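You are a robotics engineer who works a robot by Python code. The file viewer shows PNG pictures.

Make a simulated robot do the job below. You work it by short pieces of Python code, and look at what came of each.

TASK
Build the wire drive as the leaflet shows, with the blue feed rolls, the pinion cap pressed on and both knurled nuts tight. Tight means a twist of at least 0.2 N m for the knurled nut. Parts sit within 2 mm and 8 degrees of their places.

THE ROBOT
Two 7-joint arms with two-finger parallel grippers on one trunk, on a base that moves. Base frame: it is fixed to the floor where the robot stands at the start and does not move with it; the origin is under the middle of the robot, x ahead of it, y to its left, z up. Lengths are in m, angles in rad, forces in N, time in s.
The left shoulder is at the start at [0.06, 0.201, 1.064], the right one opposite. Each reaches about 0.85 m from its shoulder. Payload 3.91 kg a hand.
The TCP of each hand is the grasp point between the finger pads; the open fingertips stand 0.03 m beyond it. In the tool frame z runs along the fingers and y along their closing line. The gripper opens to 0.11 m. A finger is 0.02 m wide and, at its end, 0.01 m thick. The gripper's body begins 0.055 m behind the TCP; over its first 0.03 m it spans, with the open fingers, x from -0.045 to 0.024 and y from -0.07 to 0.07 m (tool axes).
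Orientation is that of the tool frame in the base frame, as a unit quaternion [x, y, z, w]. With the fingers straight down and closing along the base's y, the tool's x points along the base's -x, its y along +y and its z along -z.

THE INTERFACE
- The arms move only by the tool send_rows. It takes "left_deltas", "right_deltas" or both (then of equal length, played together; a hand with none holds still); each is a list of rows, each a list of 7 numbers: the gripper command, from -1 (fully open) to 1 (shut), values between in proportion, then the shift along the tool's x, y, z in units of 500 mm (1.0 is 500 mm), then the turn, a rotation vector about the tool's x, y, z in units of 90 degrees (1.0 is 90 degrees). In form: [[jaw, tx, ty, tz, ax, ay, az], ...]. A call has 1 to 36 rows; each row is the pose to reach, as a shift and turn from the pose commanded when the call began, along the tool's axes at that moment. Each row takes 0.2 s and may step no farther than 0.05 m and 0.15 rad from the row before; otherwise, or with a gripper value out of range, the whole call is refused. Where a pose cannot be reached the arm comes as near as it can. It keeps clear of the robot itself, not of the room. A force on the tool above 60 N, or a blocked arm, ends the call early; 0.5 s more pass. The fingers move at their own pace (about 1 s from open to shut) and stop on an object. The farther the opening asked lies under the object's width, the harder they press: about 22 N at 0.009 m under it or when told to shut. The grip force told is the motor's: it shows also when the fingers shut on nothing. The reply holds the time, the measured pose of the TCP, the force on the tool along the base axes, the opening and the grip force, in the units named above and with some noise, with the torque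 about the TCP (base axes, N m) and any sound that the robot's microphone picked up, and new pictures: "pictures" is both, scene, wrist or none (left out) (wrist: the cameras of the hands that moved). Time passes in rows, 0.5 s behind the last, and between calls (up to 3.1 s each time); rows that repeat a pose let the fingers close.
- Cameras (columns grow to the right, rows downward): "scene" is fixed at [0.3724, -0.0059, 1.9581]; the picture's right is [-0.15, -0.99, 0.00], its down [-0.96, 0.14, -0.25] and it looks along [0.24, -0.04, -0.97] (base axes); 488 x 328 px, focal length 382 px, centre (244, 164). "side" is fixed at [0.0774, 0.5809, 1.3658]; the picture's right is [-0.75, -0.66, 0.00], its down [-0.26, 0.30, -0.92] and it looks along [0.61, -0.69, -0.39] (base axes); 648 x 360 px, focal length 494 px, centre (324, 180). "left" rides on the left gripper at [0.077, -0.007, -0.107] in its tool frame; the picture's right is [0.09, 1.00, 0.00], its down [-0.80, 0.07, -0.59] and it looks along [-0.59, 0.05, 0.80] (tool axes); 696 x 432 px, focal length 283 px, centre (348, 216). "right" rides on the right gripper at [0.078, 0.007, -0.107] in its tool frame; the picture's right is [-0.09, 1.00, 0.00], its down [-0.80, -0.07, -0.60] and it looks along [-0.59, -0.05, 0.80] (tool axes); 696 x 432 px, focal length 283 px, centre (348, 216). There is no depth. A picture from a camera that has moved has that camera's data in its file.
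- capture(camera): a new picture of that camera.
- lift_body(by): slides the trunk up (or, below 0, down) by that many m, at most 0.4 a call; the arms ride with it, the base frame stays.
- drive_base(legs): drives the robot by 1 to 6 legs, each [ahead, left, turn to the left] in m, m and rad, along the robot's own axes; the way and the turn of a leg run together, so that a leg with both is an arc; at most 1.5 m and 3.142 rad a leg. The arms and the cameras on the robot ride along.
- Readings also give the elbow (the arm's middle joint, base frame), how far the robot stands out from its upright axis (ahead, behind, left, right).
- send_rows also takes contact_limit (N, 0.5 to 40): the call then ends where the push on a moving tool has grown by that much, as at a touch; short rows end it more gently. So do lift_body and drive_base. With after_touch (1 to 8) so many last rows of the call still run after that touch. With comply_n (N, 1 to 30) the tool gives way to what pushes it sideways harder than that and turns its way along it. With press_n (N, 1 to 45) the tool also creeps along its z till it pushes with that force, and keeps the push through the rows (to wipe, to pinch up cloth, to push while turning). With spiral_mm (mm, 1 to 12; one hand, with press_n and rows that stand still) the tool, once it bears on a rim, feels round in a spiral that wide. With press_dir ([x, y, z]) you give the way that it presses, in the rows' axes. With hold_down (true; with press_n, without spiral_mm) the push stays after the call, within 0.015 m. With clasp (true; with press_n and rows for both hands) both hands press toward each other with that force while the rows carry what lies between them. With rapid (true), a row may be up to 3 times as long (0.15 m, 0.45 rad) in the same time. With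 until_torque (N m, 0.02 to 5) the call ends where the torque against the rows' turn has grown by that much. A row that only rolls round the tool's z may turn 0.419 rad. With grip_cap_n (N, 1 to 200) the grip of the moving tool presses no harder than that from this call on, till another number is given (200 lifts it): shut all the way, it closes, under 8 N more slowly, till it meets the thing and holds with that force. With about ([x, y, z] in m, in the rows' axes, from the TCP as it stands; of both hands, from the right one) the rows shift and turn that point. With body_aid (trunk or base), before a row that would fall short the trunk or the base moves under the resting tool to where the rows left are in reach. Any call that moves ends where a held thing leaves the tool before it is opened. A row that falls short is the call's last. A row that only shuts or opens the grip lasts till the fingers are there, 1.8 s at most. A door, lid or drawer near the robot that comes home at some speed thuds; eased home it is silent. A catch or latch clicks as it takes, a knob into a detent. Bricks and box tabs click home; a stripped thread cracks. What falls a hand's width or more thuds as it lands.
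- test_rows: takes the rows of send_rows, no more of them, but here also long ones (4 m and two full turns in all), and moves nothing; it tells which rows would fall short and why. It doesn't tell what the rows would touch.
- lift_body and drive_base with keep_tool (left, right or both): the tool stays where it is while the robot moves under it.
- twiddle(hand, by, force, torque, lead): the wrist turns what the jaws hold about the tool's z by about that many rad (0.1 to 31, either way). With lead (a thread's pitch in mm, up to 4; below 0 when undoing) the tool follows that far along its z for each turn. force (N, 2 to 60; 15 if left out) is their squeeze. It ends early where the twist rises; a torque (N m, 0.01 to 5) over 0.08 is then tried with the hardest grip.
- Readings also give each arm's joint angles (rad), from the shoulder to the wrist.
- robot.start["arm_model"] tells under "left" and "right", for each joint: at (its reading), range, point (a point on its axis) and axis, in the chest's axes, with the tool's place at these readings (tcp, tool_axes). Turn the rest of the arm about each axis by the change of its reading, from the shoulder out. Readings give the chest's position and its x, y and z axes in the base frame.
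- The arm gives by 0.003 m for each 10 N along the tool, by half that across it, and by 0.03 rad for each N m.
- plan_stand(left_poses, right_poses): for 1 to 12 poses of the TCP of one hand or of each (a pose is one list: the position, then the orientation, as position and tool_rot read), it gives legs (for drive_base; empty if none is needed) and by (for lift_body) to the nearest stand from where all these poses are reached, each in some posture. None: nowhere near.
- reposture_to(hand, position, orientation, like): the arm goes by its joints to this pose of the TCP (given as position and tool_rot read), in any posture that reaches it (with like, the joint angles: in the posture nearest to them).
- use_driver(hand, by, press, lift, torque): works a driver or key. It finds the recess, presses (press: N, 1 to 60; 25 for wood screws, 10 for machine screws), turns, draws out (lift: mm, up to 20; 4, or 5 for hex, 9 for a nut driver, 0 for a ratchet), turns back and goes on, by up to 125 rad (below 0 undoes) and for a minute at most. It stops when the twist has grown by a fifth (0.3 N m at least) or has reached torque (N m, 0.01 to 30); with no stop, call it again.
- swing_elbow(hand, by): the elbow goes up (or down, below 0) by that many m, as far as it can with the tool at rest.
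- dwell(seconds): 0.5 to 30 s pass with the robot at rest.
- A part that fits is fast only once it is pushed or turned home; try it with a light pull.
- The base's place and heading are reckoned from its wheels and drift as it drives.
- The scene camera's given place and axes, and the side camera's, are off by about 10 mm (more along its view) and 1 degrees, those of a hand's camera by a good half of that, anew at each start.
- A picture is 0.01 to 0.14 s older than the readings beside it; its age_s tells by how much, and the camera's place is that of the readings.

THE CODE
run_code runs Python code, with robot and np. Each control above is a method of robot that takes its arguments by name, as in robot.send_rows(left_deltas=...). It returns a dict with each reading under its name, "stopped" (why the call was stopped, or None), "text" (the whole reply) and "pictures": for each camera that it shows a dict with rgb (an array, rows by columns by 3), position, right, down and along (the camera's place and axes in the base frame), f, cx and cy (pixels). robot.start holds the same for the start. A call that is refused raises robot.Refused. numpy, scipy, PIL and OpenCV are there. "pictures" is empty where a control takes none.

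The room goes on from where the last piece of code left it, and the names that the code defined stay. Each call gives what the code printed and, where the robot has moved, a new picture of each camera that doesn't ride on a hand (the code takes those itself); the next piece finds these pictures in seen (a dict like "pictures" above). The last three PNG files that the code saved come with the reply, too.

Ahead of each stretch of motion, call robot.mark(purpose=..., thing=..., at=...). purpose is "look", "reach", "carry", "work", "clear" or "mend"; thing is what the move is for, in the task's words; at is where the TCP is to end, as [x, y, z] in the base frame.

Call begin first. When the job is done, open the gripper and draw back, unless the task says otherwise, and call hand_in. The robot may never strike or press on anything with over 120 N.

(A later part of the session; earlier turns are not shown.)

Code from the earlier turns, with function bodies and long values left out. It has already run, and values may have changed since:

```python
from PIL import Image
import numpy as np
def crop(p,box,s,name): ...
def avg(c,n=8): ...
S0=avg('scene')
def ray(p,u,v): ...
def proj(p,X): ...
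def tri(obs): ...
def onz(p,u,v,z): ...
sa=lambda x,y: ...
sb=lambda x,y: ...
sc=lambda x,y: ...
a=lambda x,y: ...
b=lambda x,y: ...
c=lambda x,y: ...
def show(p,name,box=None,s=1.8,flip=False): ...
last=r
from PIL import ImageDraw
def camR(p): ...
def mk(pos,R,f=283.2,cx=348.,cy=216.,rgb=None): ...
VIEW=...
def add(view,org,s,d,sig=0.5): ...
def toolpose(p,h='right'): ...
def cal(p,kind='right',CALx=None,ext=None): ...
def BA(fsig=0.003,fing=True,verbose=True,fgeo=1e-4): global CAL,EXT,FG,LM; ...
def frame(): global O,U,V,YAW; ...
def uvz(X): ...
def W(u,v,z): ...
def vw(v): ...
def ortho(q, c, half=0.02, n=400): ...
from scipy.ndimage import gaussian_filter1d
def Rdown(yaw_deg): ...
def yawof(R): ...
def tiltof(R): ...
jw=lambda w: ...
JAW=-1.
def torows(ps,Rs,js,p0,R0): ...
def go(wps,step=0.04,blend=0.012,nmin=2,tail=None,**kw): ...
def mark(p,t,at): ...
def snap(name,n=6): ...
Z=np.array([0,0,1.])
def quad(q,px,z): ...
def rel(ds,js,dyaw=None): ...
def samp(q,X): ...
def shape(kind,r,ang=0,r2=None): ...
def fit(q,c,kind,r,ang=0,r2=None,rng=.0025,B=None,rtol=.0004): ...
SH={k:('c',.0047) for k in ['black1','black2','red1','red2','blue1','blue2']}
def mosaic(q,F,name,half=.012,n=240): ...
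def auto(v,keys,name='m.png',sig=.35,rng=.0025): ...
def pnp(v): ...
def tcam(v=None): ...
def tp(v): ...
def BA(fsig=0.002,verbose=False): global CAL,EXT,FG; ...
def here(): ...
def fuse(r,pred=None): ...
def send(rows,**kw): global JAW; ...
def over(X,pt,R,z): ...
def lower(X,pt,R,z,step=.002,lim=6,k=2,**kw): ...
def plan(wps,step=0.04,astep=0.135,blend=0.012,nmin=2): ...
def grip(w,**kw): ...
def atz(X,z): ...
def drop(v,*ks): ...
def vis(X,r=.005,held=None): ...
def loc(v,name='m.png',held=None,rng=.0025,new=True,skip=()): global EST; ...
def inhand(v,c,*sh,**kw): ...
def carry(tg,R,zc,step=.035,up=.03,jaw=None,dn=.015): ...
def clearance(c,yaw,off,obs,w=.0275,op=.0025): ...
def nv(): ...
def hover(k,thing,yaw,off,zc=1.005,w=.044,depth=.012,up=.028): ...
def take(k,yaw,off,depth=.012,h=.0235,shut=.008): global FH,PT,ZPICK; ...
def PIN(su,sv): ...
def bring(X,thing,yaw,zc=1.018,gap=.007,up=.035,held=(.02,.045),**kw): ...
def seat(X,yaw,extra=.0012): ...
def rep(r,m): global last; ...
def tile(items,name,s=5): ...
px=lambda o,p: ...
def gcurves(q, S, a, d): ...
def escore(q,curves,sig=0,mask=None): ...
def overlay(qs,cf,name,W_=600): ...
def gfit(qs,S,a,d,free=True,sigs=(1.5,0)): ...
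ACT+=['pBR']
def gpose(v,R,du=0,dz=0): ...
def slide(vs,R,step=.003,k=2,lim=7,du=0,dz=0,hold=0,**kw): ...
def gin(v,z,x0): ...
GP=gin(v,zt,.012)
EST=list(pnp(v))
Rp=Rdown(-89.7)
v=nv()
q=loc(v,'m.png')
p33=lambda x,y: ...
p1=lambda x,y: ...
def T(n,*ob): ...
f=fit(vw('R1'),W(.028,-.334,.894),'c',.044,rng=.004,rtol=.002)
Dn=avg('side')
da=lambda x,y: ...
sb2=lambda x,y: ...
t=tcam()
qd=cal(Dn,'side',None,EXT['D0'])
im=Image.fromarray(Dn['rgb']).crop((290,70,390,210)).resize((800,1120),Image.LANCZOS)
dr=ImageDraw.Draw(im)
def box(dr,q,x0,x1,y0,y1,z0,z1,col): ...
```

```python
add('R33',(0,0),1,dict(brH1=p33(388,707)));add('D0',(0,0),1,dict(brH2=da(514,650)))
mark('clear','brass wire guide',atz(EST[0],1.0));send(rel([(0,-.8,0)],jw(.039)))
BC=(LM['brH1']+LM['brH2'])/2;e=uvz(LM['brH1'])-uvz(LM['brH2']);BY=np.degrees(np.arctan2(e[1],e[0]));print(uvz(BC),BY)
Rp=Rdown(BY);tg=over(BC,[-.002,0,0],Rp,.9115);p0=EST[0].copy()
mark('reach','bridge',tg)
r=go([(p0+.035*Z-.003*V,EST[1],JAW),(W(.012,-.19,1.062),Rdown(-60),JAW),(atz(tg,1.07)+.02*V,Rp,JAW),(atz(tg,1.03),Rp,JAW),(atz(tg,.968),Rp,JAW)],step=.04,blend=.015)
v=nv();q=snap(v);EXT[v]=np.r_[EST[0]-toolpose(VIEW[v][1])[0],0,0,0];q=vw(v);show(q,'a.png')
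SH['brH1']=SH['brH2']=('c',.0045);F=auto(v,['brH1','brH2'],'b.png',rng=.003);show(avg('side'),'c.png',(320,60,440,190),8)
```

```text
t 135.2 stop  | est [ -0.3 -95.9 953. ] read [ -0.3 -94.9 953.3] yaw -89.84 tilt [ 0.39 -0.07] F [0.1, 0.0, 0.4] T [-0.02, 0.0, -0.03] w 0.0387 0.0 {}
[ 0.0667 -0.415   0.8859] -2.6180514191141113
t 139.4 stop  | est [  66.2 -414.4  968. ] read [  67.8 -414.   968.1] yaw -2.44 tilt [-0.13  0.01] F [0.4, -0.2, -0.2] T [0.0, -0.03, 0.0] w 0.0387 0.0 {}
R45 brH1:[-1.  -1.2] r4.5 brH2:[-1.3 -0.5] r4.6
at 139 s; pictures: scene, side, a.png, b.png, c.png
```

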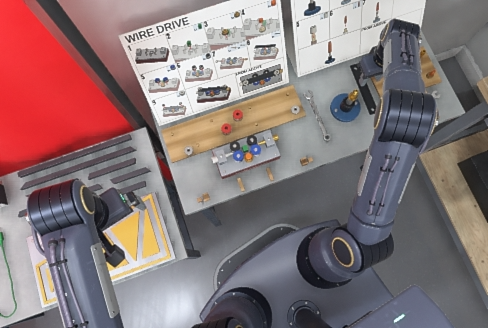

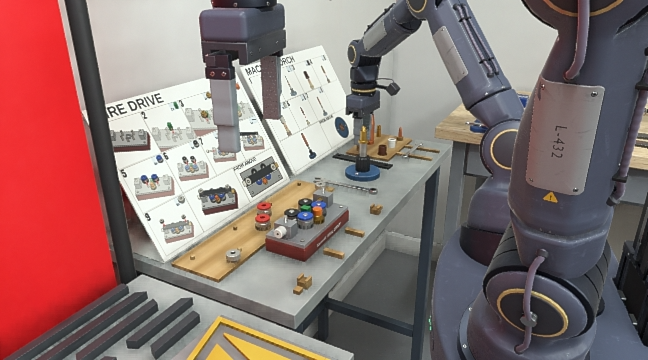

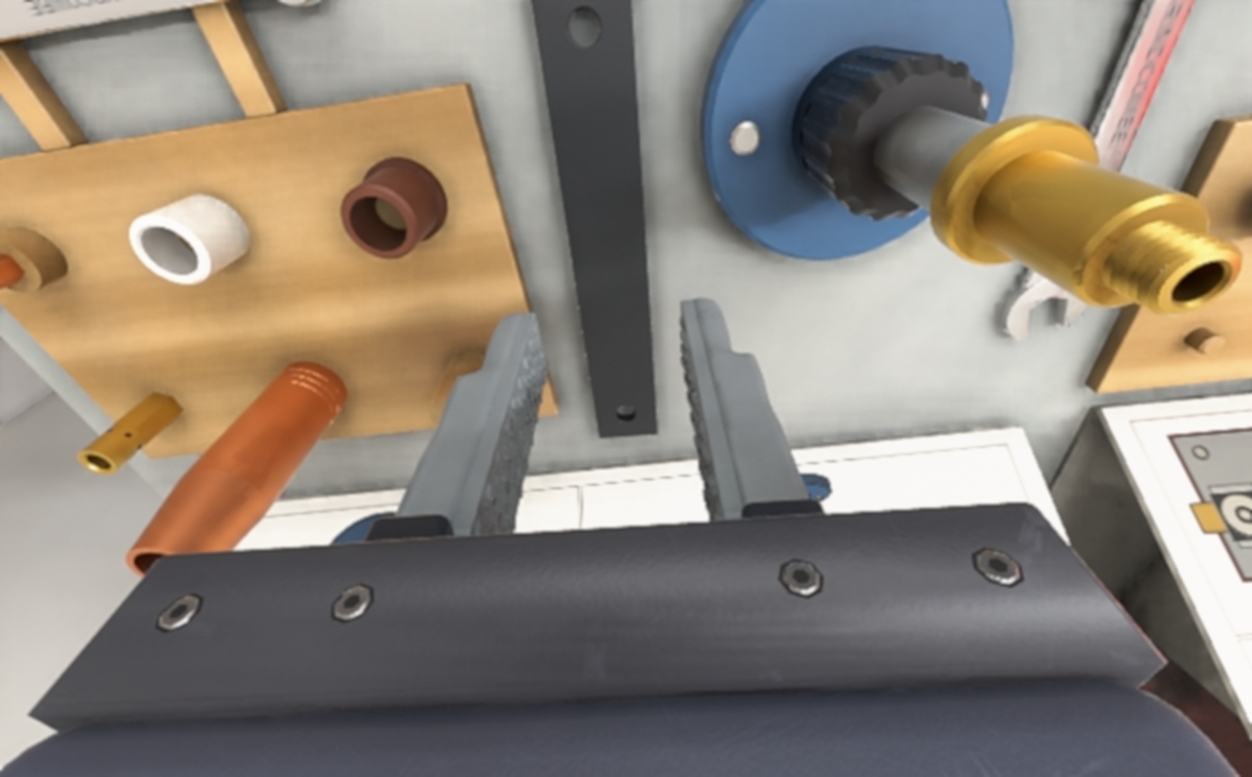

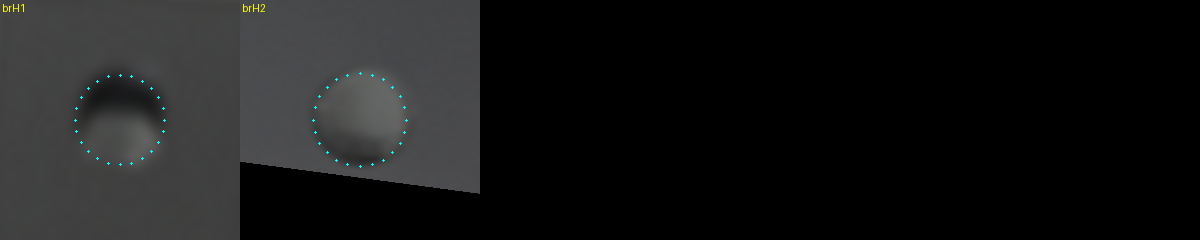

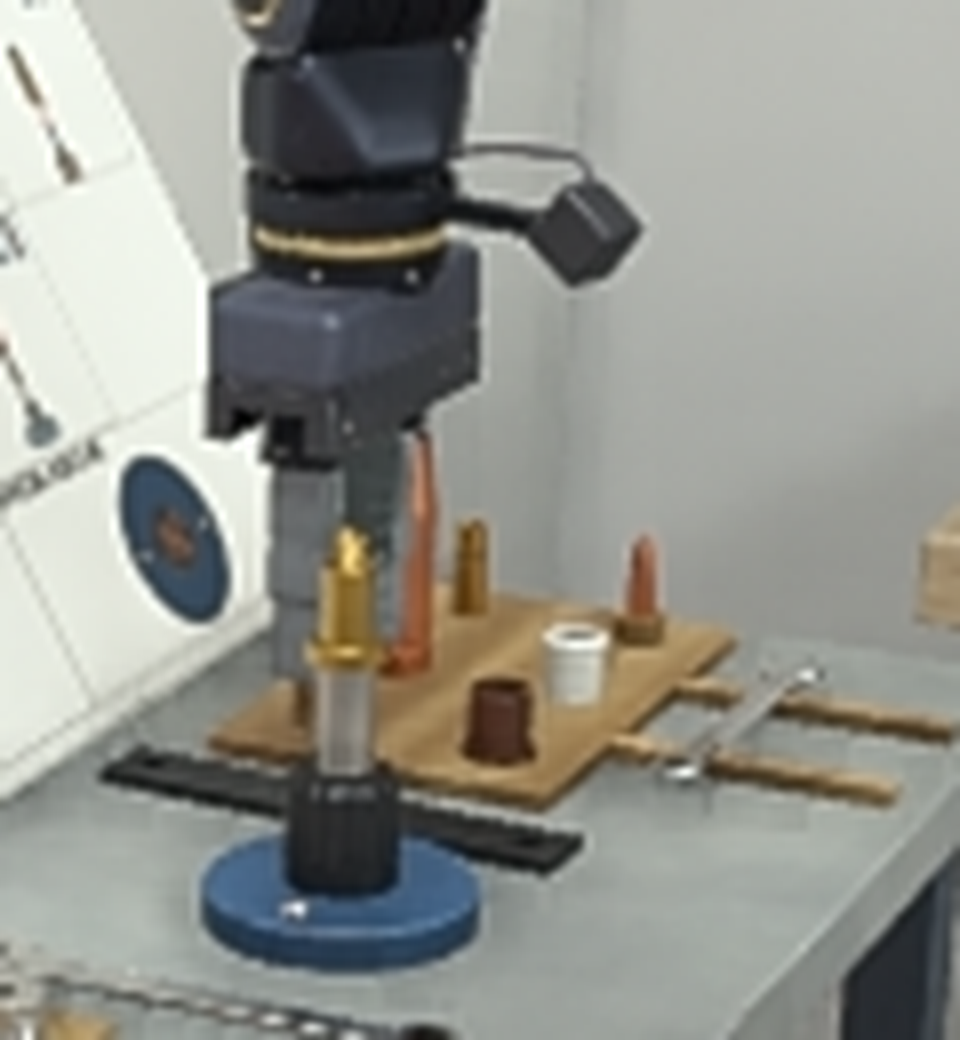

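```python
ACT+=['brH1','brH2'];EST=list(pnp(v));BY=-2.7;Rp=Rdown(BY)
r=go([(over(BC,[-.002,0,0],Rp,.960),Rp,JAW),(over(BC,[-.002,0,0],Rp,.922),Rp,JAW)],step=.011,blend=.003)
v=nv();q=loc(v,'m.png');show(q,'a.png')
print(uvz(EST[0])-uvz(over(BC,[-.002,0,0],Rp,.922)))
assert np.linalg.norm(EST[0]-over(BC,[-.002,0,0],Rp,.922))<.003 and np.linalg.norm(r['right_force'])<2.5
r=lower(BC,[-.002,0,0],Rp,.9113,step=.002,lim=3)
v=nv();q=loc(v,'m.png');show(q,'b.png',(230,20,450,290),4);show(avg('side'),'c.png',(320,80,440,190),8)
```

```text
pnp R45 [-0.   0.  -0.1 -0.   0.2  1.6] res 0.38 tool [  67.5 -413.7  967.8] -2.39 [-0.16  0.01]
t 141.4 stop  | est [  64.5 -415.3  921.8] read [  64.4 -415.8  921.6] yaw -2.48 tilt [-0.14  0.01] F [0.9, -0.5, -0.1] T [-0.01, 0.0, -0.03] w 0.0387 0.0 {}
R46 brH2:[ 0.3 -0.1] r4.6
pnp R46 [-0.9  0.5 -0.1  0.4  0.7 -0. ] res 0.06 tool [  64.3 -415.2  921.9] -2.56 [-0.09  0.02]
[-0.0004 -0.0004 -0.0001]
t 143.0 stop  | est [  64.6 -414.9  911.2] read [  64.5 -414.9  911.1] yaw -2.94 tilt [-0.16  0.11] F [0.2, -0.6, 0.5] T [0.04, 0.01, 0.0] w 0.0387 0.2 {}
R47 brH2:[ 0.4 -0.1] r4.6
pnp R47 [ 0.4  0.1  0.   0.1 -0.3  0. ] res 0.03 tool [  64.2 -414.9  910.3] -3.02 [-0.2   0.09]
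at 143 s; pictures: scene, side, m.png, b.png, c.png
```

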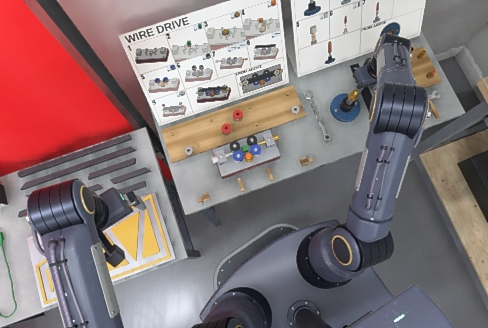

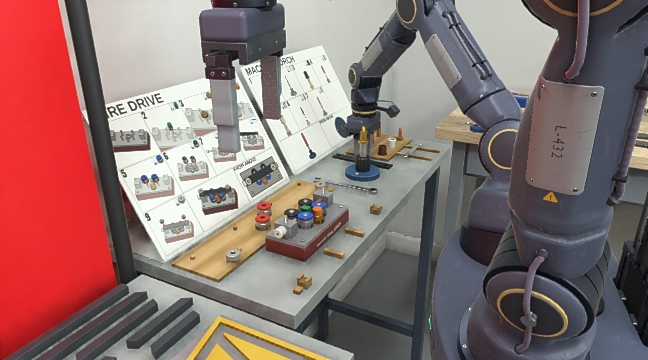

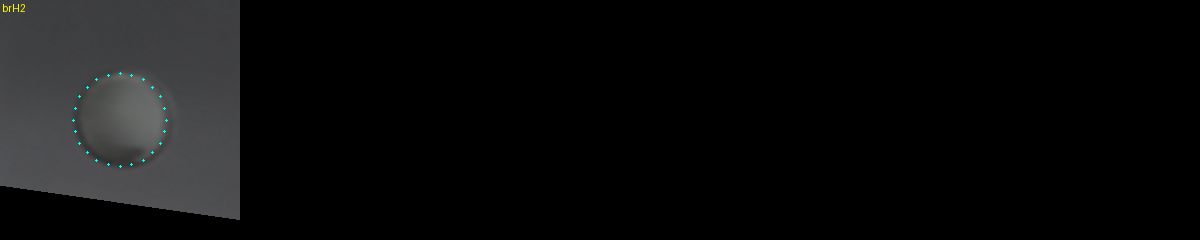

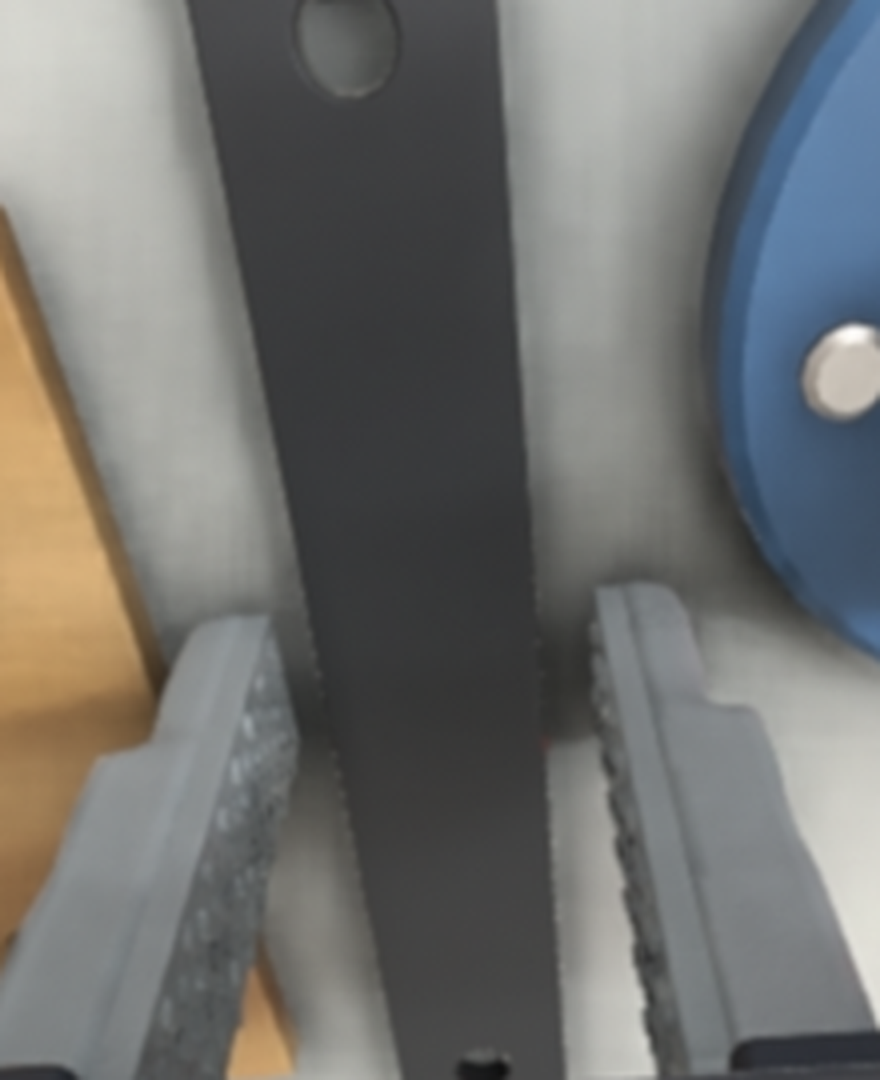

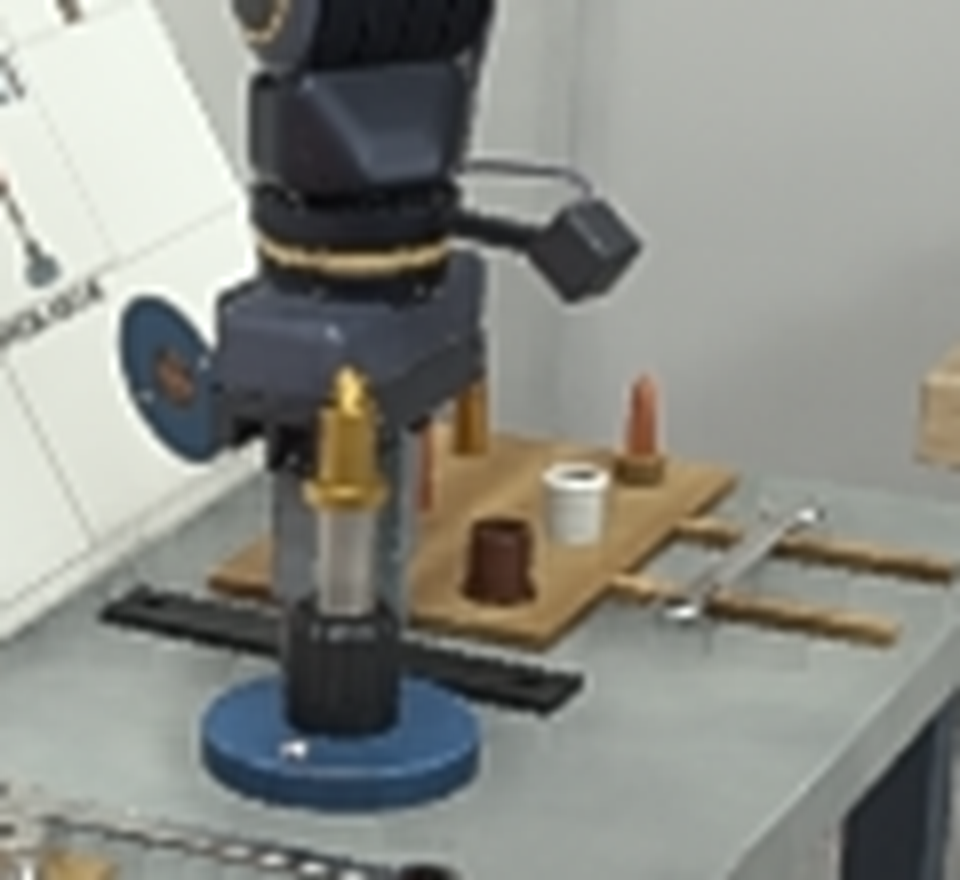

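```python
ACT.remove('brH1');ACT.remove('brH2')
grip(.005);v=nv();q=snap(v);zt=EST[0][2]-.8858
def bridge_in(v,zt):
    t=tcam(v);f=fit(t,np.array([.0695,0,zt]),'c',.0046,B=np.eye(3)[:2]);out=[]
    for x in (.06,.04,.02,-.03,-.045,-.06):
        ys=np.linspace(.011,.018,71);e=[]
        for sg in (1,-1):
            X=np.stack([np.c_[np.full(71,x+dx),sg*ys,np.full(71,zt)] for dx in np.linspace(-.003,.003,9)]);g=np.gradient(gaussian_filter1d(samp(t,X).mean((0,2)),3));e.append(sg*ys[np.argmax(np.abs(g))])
        out.append((x,round((e[0]+e[1])*500,2),round((e[0]-e[1])*1e3,1)))
    print('hole',(f['c']*1e3).round(2),round(f['r']*1e3,2),[tuple(map(float,o)) for o in out]);return f
f=bridge_in(v,zt)
mark('carry','bridge',W(0,0,.973));p0=EST[0].copy()
r=send(rel([(0,0,z) for z in [1.5,5,11,20,32,46,61,76,90,101,108,111]],JAW))
v=nv();q=snap(v);show(q,'a.png');f=bridge_in(v,zt);show(avg('side'),'c.png',(320,60,440,190),8)
```

```text
t 143.8 stop  | est [  64.3 -414.8  911.4] read [  64.5 -414.8  912.4] yaw -2.97 tilt [ 0.26 -0.14] F [0.6, -0.6, 0.1] T [0.05, -0.01, 0.0] w 0.0275 22.0 {'right_mean force': [0.41, -0.38, 0.12]}
hole [69.    0.31 25.55] 4.69 [(0.06, -0.1, 27.6), (0.04, -0.1, 27.4), (0.02, 0.0, 27.4), (-0.03, 0.05, 27.1), (-0.045, 0.1, 27.2), (-0.06, 0.2, 27.0)]
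t 146.5 stop  | est [  64.2 -415.3 1022.6] read [  64.2 -415.8 1022.9] yaw -2.95 tilt [ 0.07 -0.05] F [-0.5, 0.5, -1.6] T [0.04, 0.03, -0.01] w 0.0275 21.1 {}
hole [68.97  0.08 25.55] 4.46 [(0.06, -0.2, 27.4), (0.04, -0.1, 27.2), (0.02, -0.1, 27.2), (-0.03, 0.05, 26.7), (-0.045, 0.15, 26.7), (-0.06, 0.2, 26.6)]
at 147 s; pictures: scene, side, a.png, c.png
```

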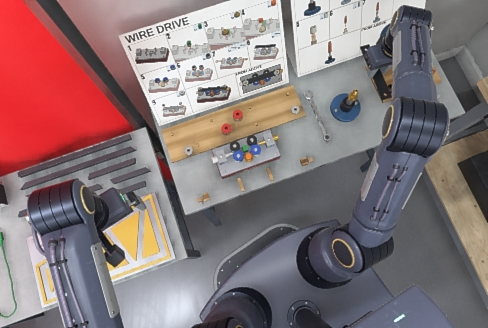

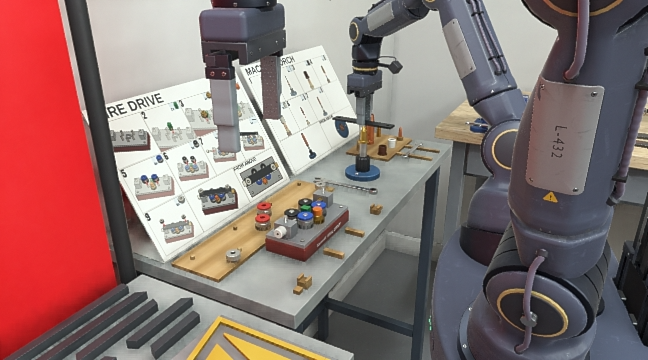

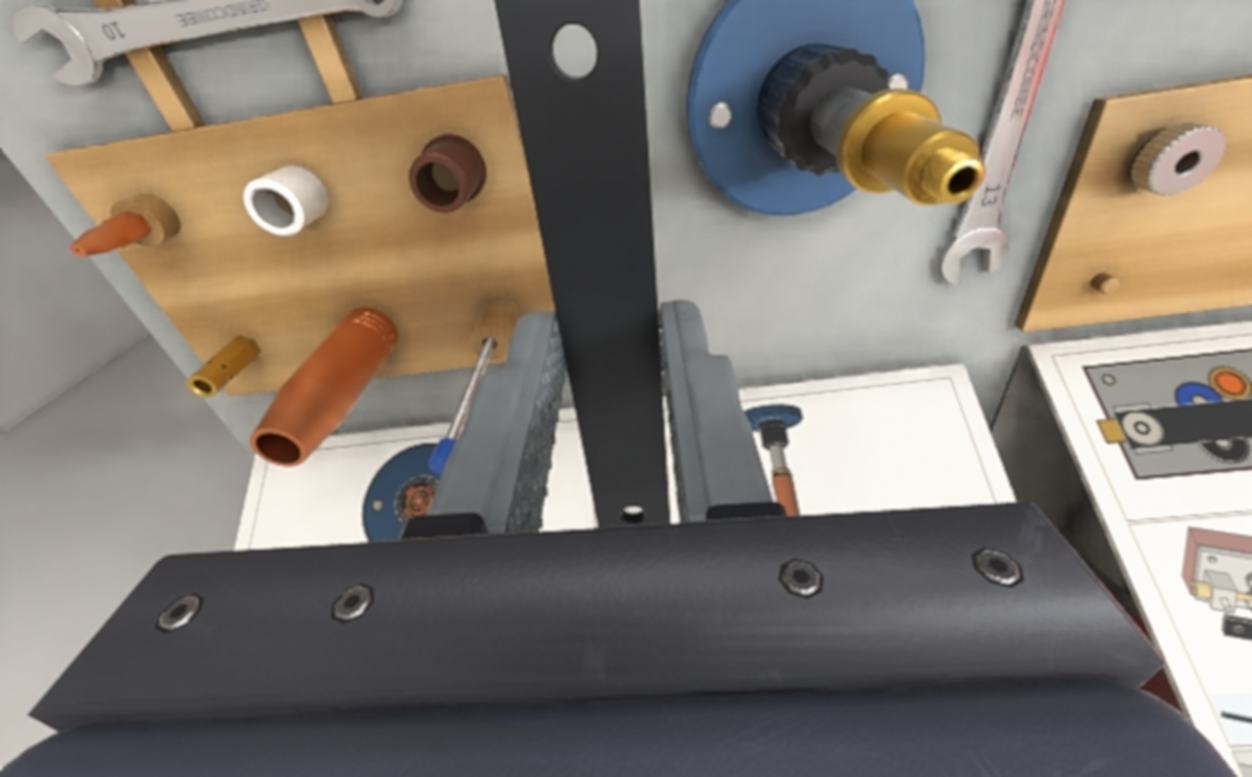

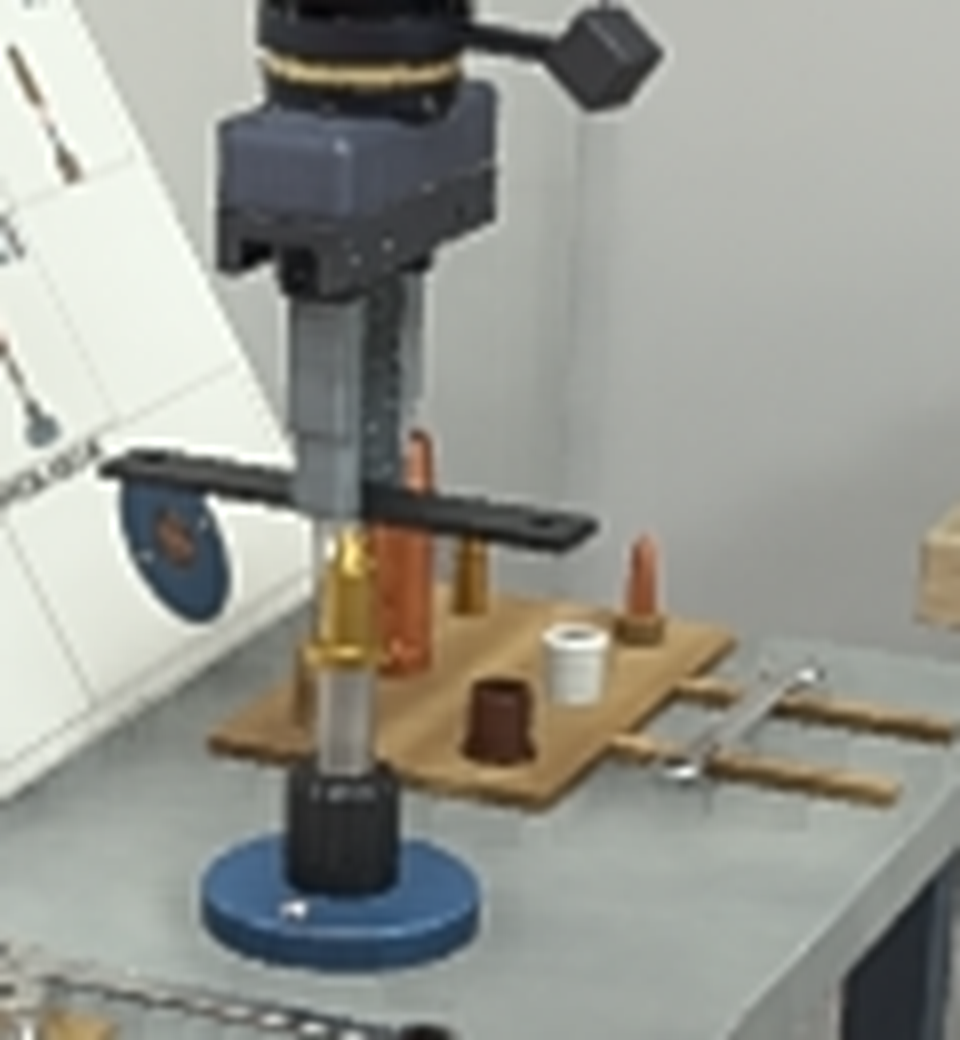

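```python
PT=np.array([.069-.0717,0,.0305]);Rp=Rdown(90);MID=(LM['studL']+LM['studR'])/2;tg=over(MID,PT,Rp,.993);p0=EST[0].copy()
r=go([(atz(p0,1.058),EST[1],JAW),(atz(p0,1.072)+.03*V,Rdown(3),JAW),(W(.02,-.15,1.065),Rdown(72),JAW),(atz(tg,1.022)-.012*V,Rp,JAW),(tg+.012*Z,Rp,JAW),(tg,Rp,JAW)],step=.03,blend=.012)
v=nv();q=loc(v,'m.png',held=(.09,.031),skip=('studL','studR','blkL','blkR'));show(q,'a.png');f=bridge_in(v,zt);show(q,'b.png',(250,0,390,80),8);show(avg('side'),'c.png',(250,150,370,260),9)
```

```text
t 151.1 stop  | est [ -0.4  -2.5 993.2] read [ -0.9  -2.4 993.4] yaw 90.0 tilt [-0.01  0.07] F [0.5, -0.3, -1.8] T [-0.02, 0.02, 0.0] w 0.0275 21.7 {}
R50 red1:[ 1.1 -0.3] r4.6 red2:[ 1.3 -0.4] r4.8
pnp R50 [ 0.2 -0.3 -0.3 -0.4 -0.  -0.3] res 0.13 tool [ -1.6  -2.  993. ] 89.95 [0.05 0.03]
hole [68.92 -0.12 25.55] 4.48 [(0.06, -0.1, 27.4), (0.04, -0.35, 27.7), (0.02, -0.15, 26.9), (-0.03, 0.1, 27.0), (-0.045, 0.15, 26.9), (-0.06, 0.2, 26.8)]
at 151 s; pictures: scene, side, a.png, b.png, c.png
```

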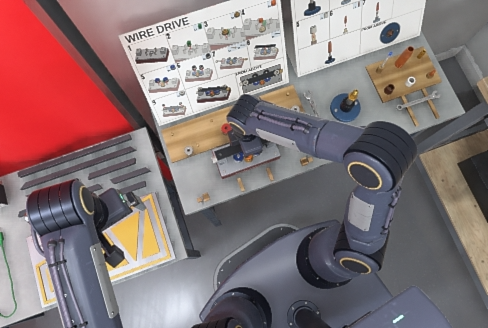

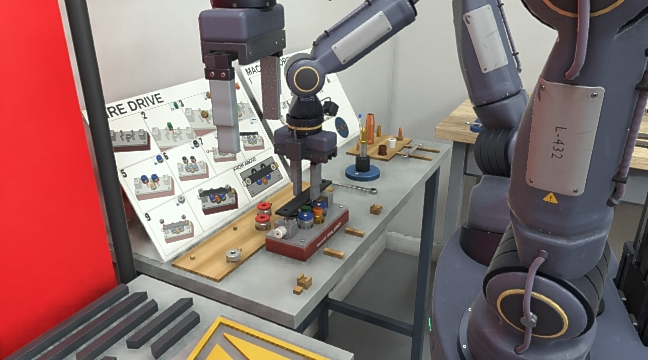

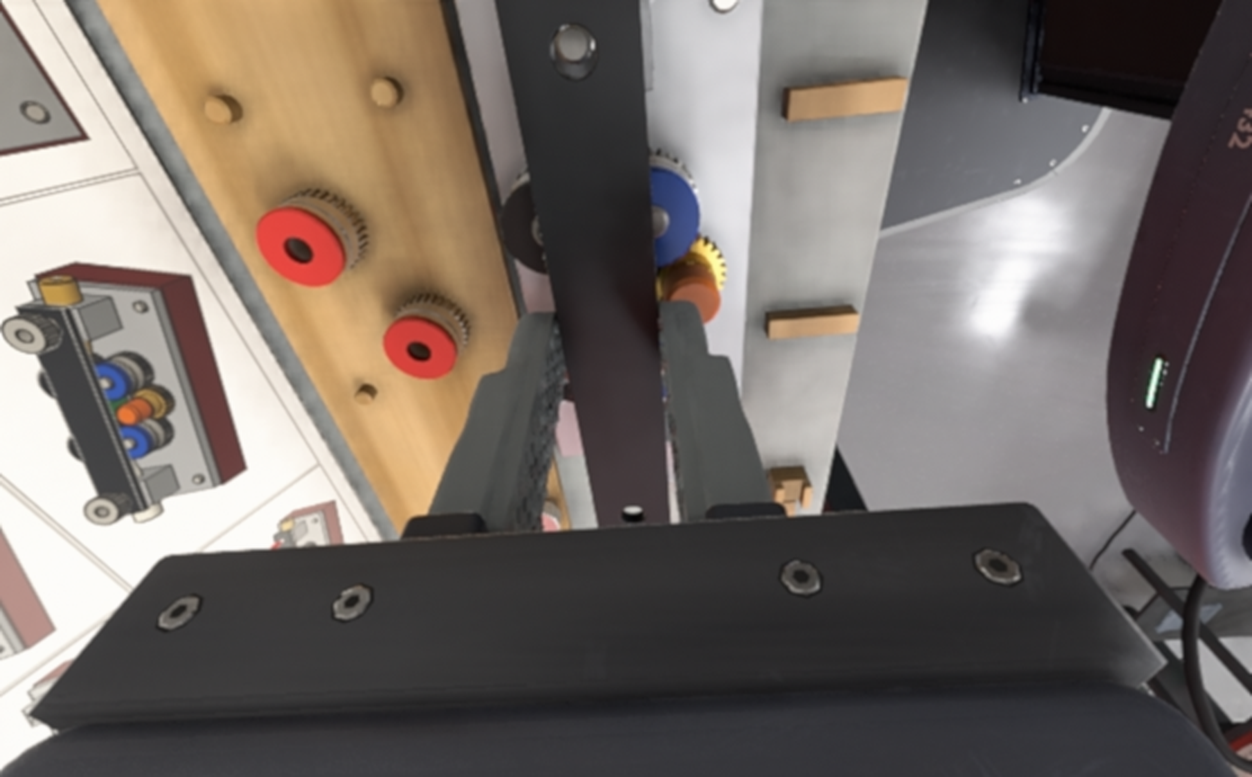

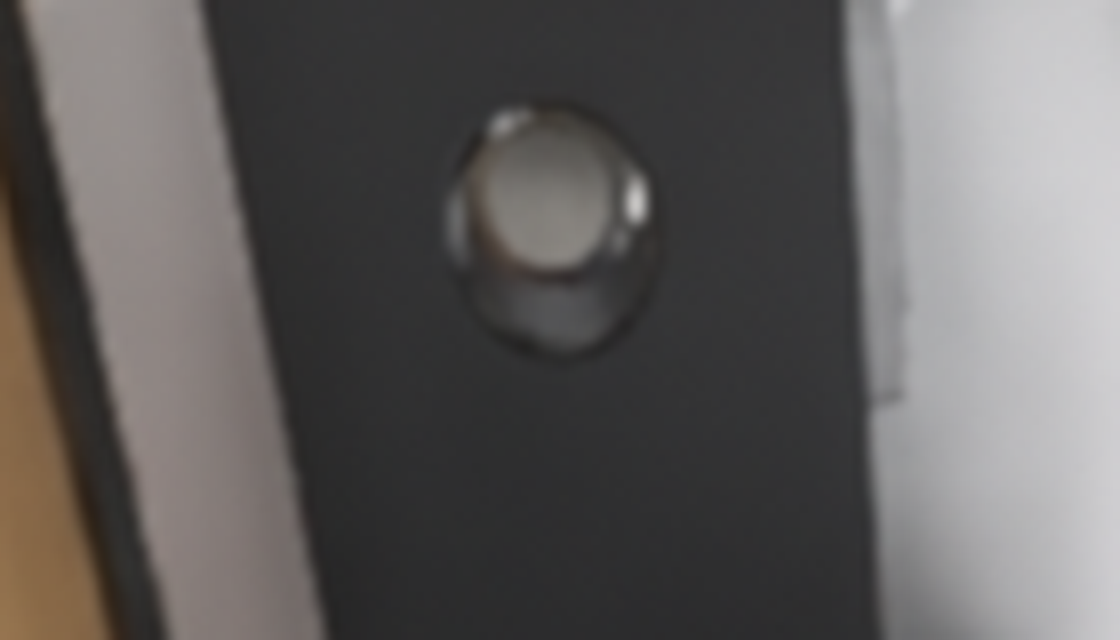

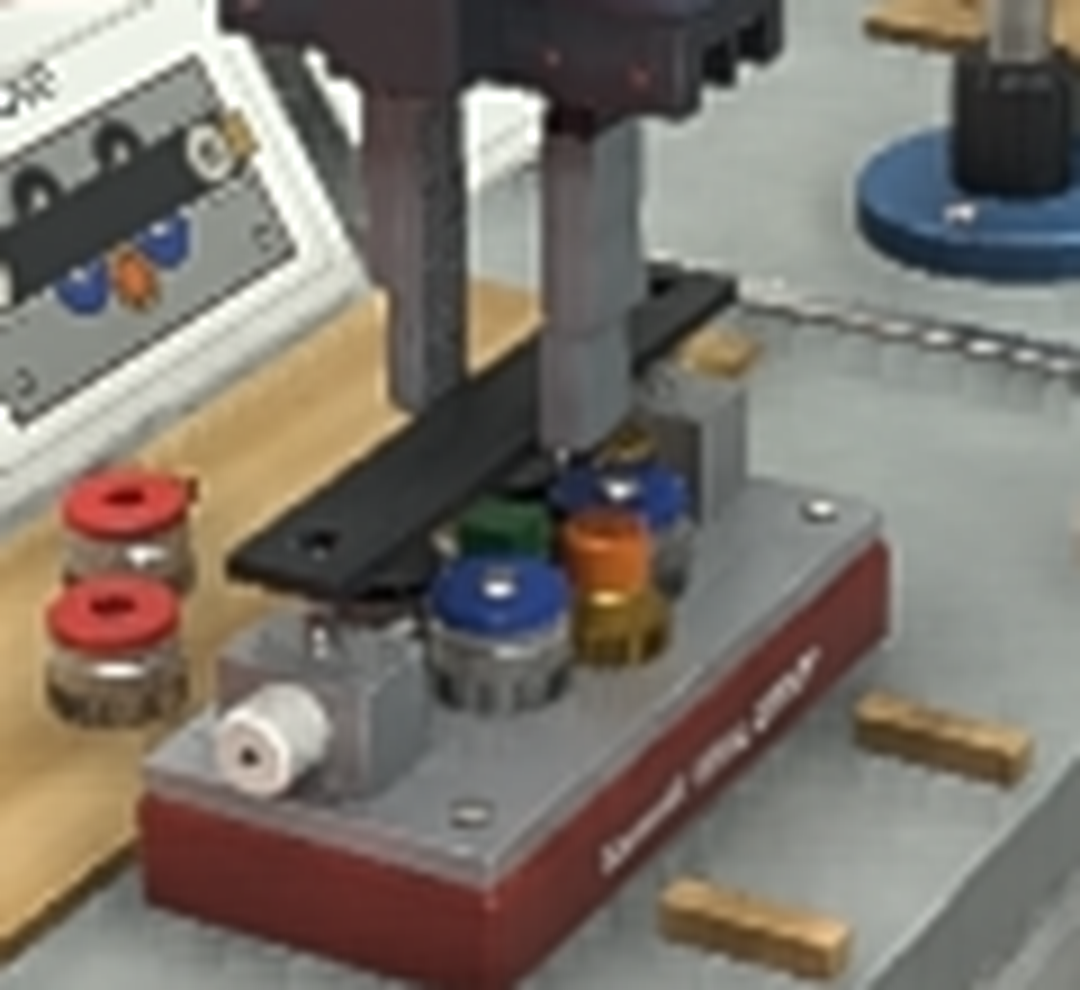

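```python
add(v,(250,0),8,dict(studR=(546,195)),.3);EST=list(pnp(v));print('hole',uvz(EST[0]+EST[1]@[.069,-.0001,.0305])*1e3)
Rp=Rdown(89.83)
r=lower(MID,PT,Rp,.9742,step=.0018,lim=4,k=2)
v=nv();q=loc(v,'m.png',held=(.09,.031),skip=('studL','studR','blkL','blkR'));auto(v,['studR'],'m.png',rng=.0015);EST=list(pnp(v));show(q,'a.png');show(q,'b.png',(250,0,390,80),8);show(avg('side'),'c.png',(250,150,370,260),9)
```

```text
pnp R50 [ 0.3 -0.1 -0.4 -0.5  0.1 -0.2] res 0.09 tool [ -1.4  -1.9 992.9] 89.96 [0.04 0.03]
hole [ -1.3349 -70.9122 962.3412]
t 153.6 stop  | est [  0.6  -2.5 974.4] read [  1.2  -2.3 974.6] yaw 90.01 tilt [-0.12  0.03] F [-0.9, -0.6, -2.9] T [-0.01, 0.02, -0.07] w 0.0275 21.6 {}
R51 red1:[-0.  -0.2] r4.6 red2:[-0.1 -0.2] r4.8
pnp R51 [ 0.1 -0.6  0.1 -0.6 -0.2 -0.3] res 0.15 tool [  1.   -2.  973.9] 89.97 [-0.07  0.  ]
R51 studR:[0.4 0.3] r3.1
pnp R51 [-0.3 -1.1  0.5 -0.2 -0.4 -0.2] res 0.09 tool [  0.6  -2.3 974.4] 89.98 [-0.06  0.02]
at 154 s; pictures: scene, side, a.png, b.png, c.png
```

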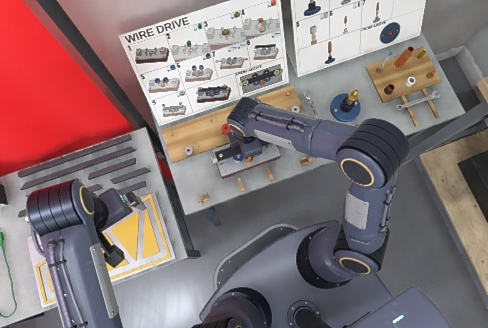

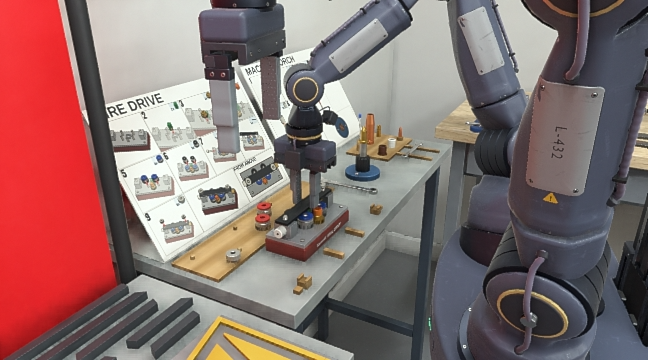

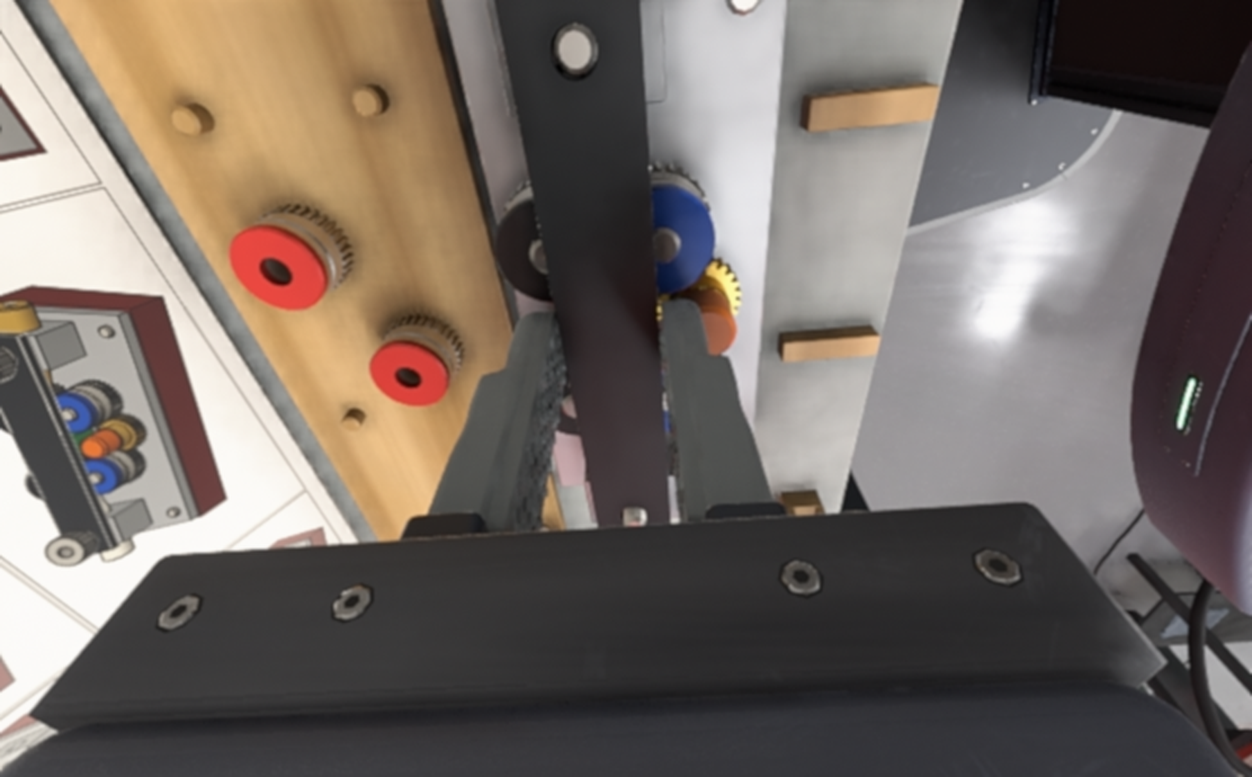

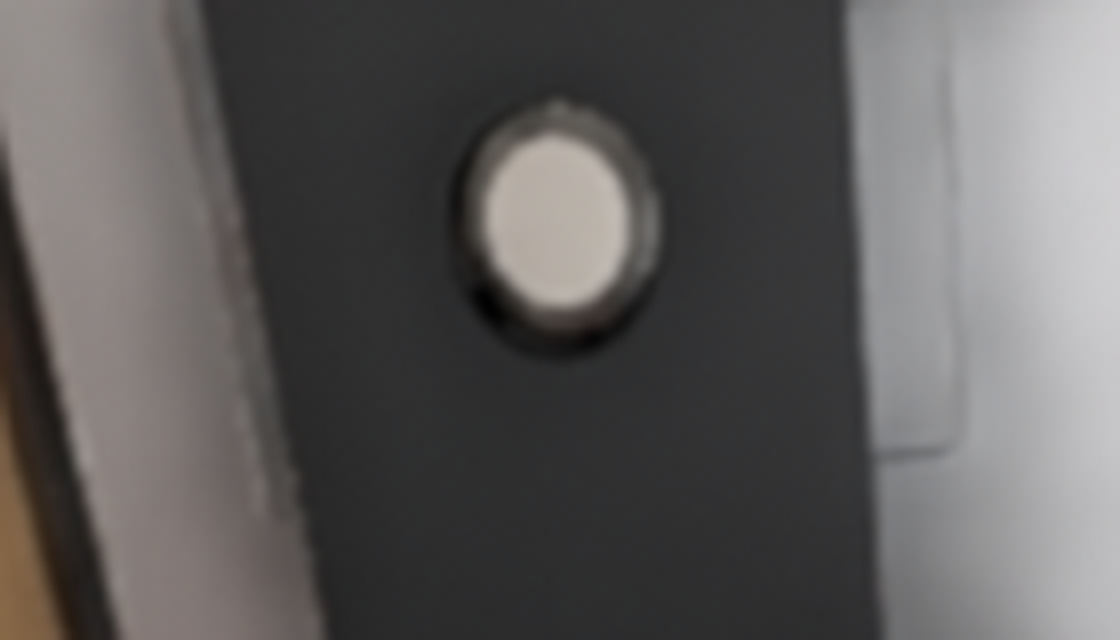

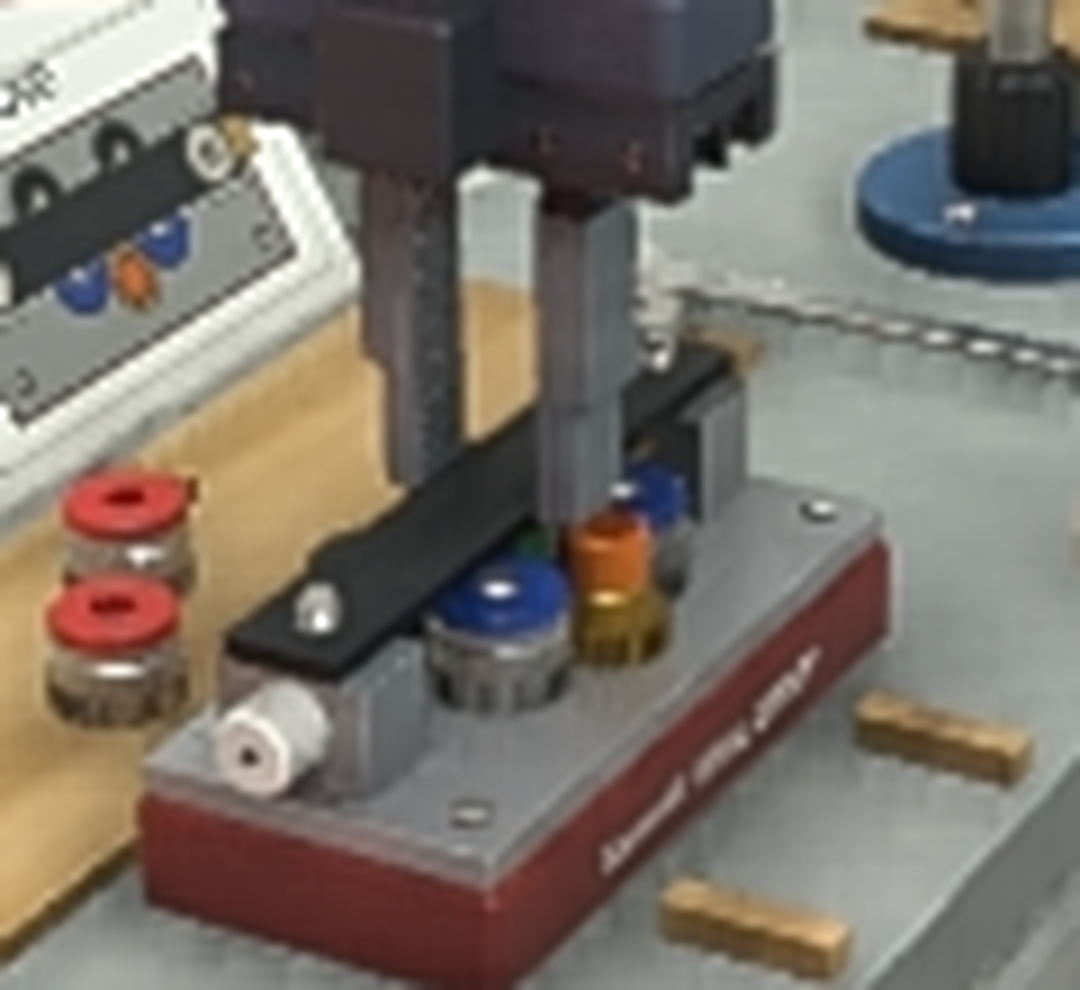

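```python
mark('clear','bridge',atz(EST[0],1.0));grip(.04);print(last['right_joint angles'])
show(avg('side'),'c.png',(250,150,370,260),9)
q=hover('nut2','knurled nut',100,0,up=.018,w=.04,zc=1.003);show(q,'b.png');print(last['right_joint angles'])
show(avg('side'),'c.png',(250,165,370,265),10)
f=fit(q,LM['nut2'],'c',.0125,rtol=.001);print(f['r'],uvz(LM['nut2']))
```

```text
t 154.4 stop  | est [  0.9  -2.4 974.4] read [  1.2  -2.4 974.5] yaw 90.01 tilt [-0.14  0.02] F [0.3, 1.8, 1.5] T [0.0, 0.01, 0.01] w 0.0396 0.1 {'right_mean force': [-0.11, 0.08, 0.29]}
[-0.51, 0.517, -0.3, 1.822, -0.241, 0.92, -0.935]
t 156.9 stop  | est [  70.9 -186.1  945.3] read [  71.7 -186.6  945.8] yaw 99.87 tilt [ 0.09 -0.  ] F [-1.1, 1.1, 0.7] T [-0.01, -0.01, 0.0] w 0.0396 0.0 {}
R52 nut2:[1.3 0.7] r4.2
pnp R52 [-1.7 -1.1 -0.4 -1.   1.   0.7] res 0.2 tool [  69.7 -186.6  945.1] 99.85 [ 0.02 -0.12]
[-0.066, 0.487, -0.367, 1.719, -0.218, 0.881, -1.625]
0.012388686986165402 [ 0.07   -0.1857  0.9028]
at 157 s; pictures: scene, side, a.png, b.png, c.png
```

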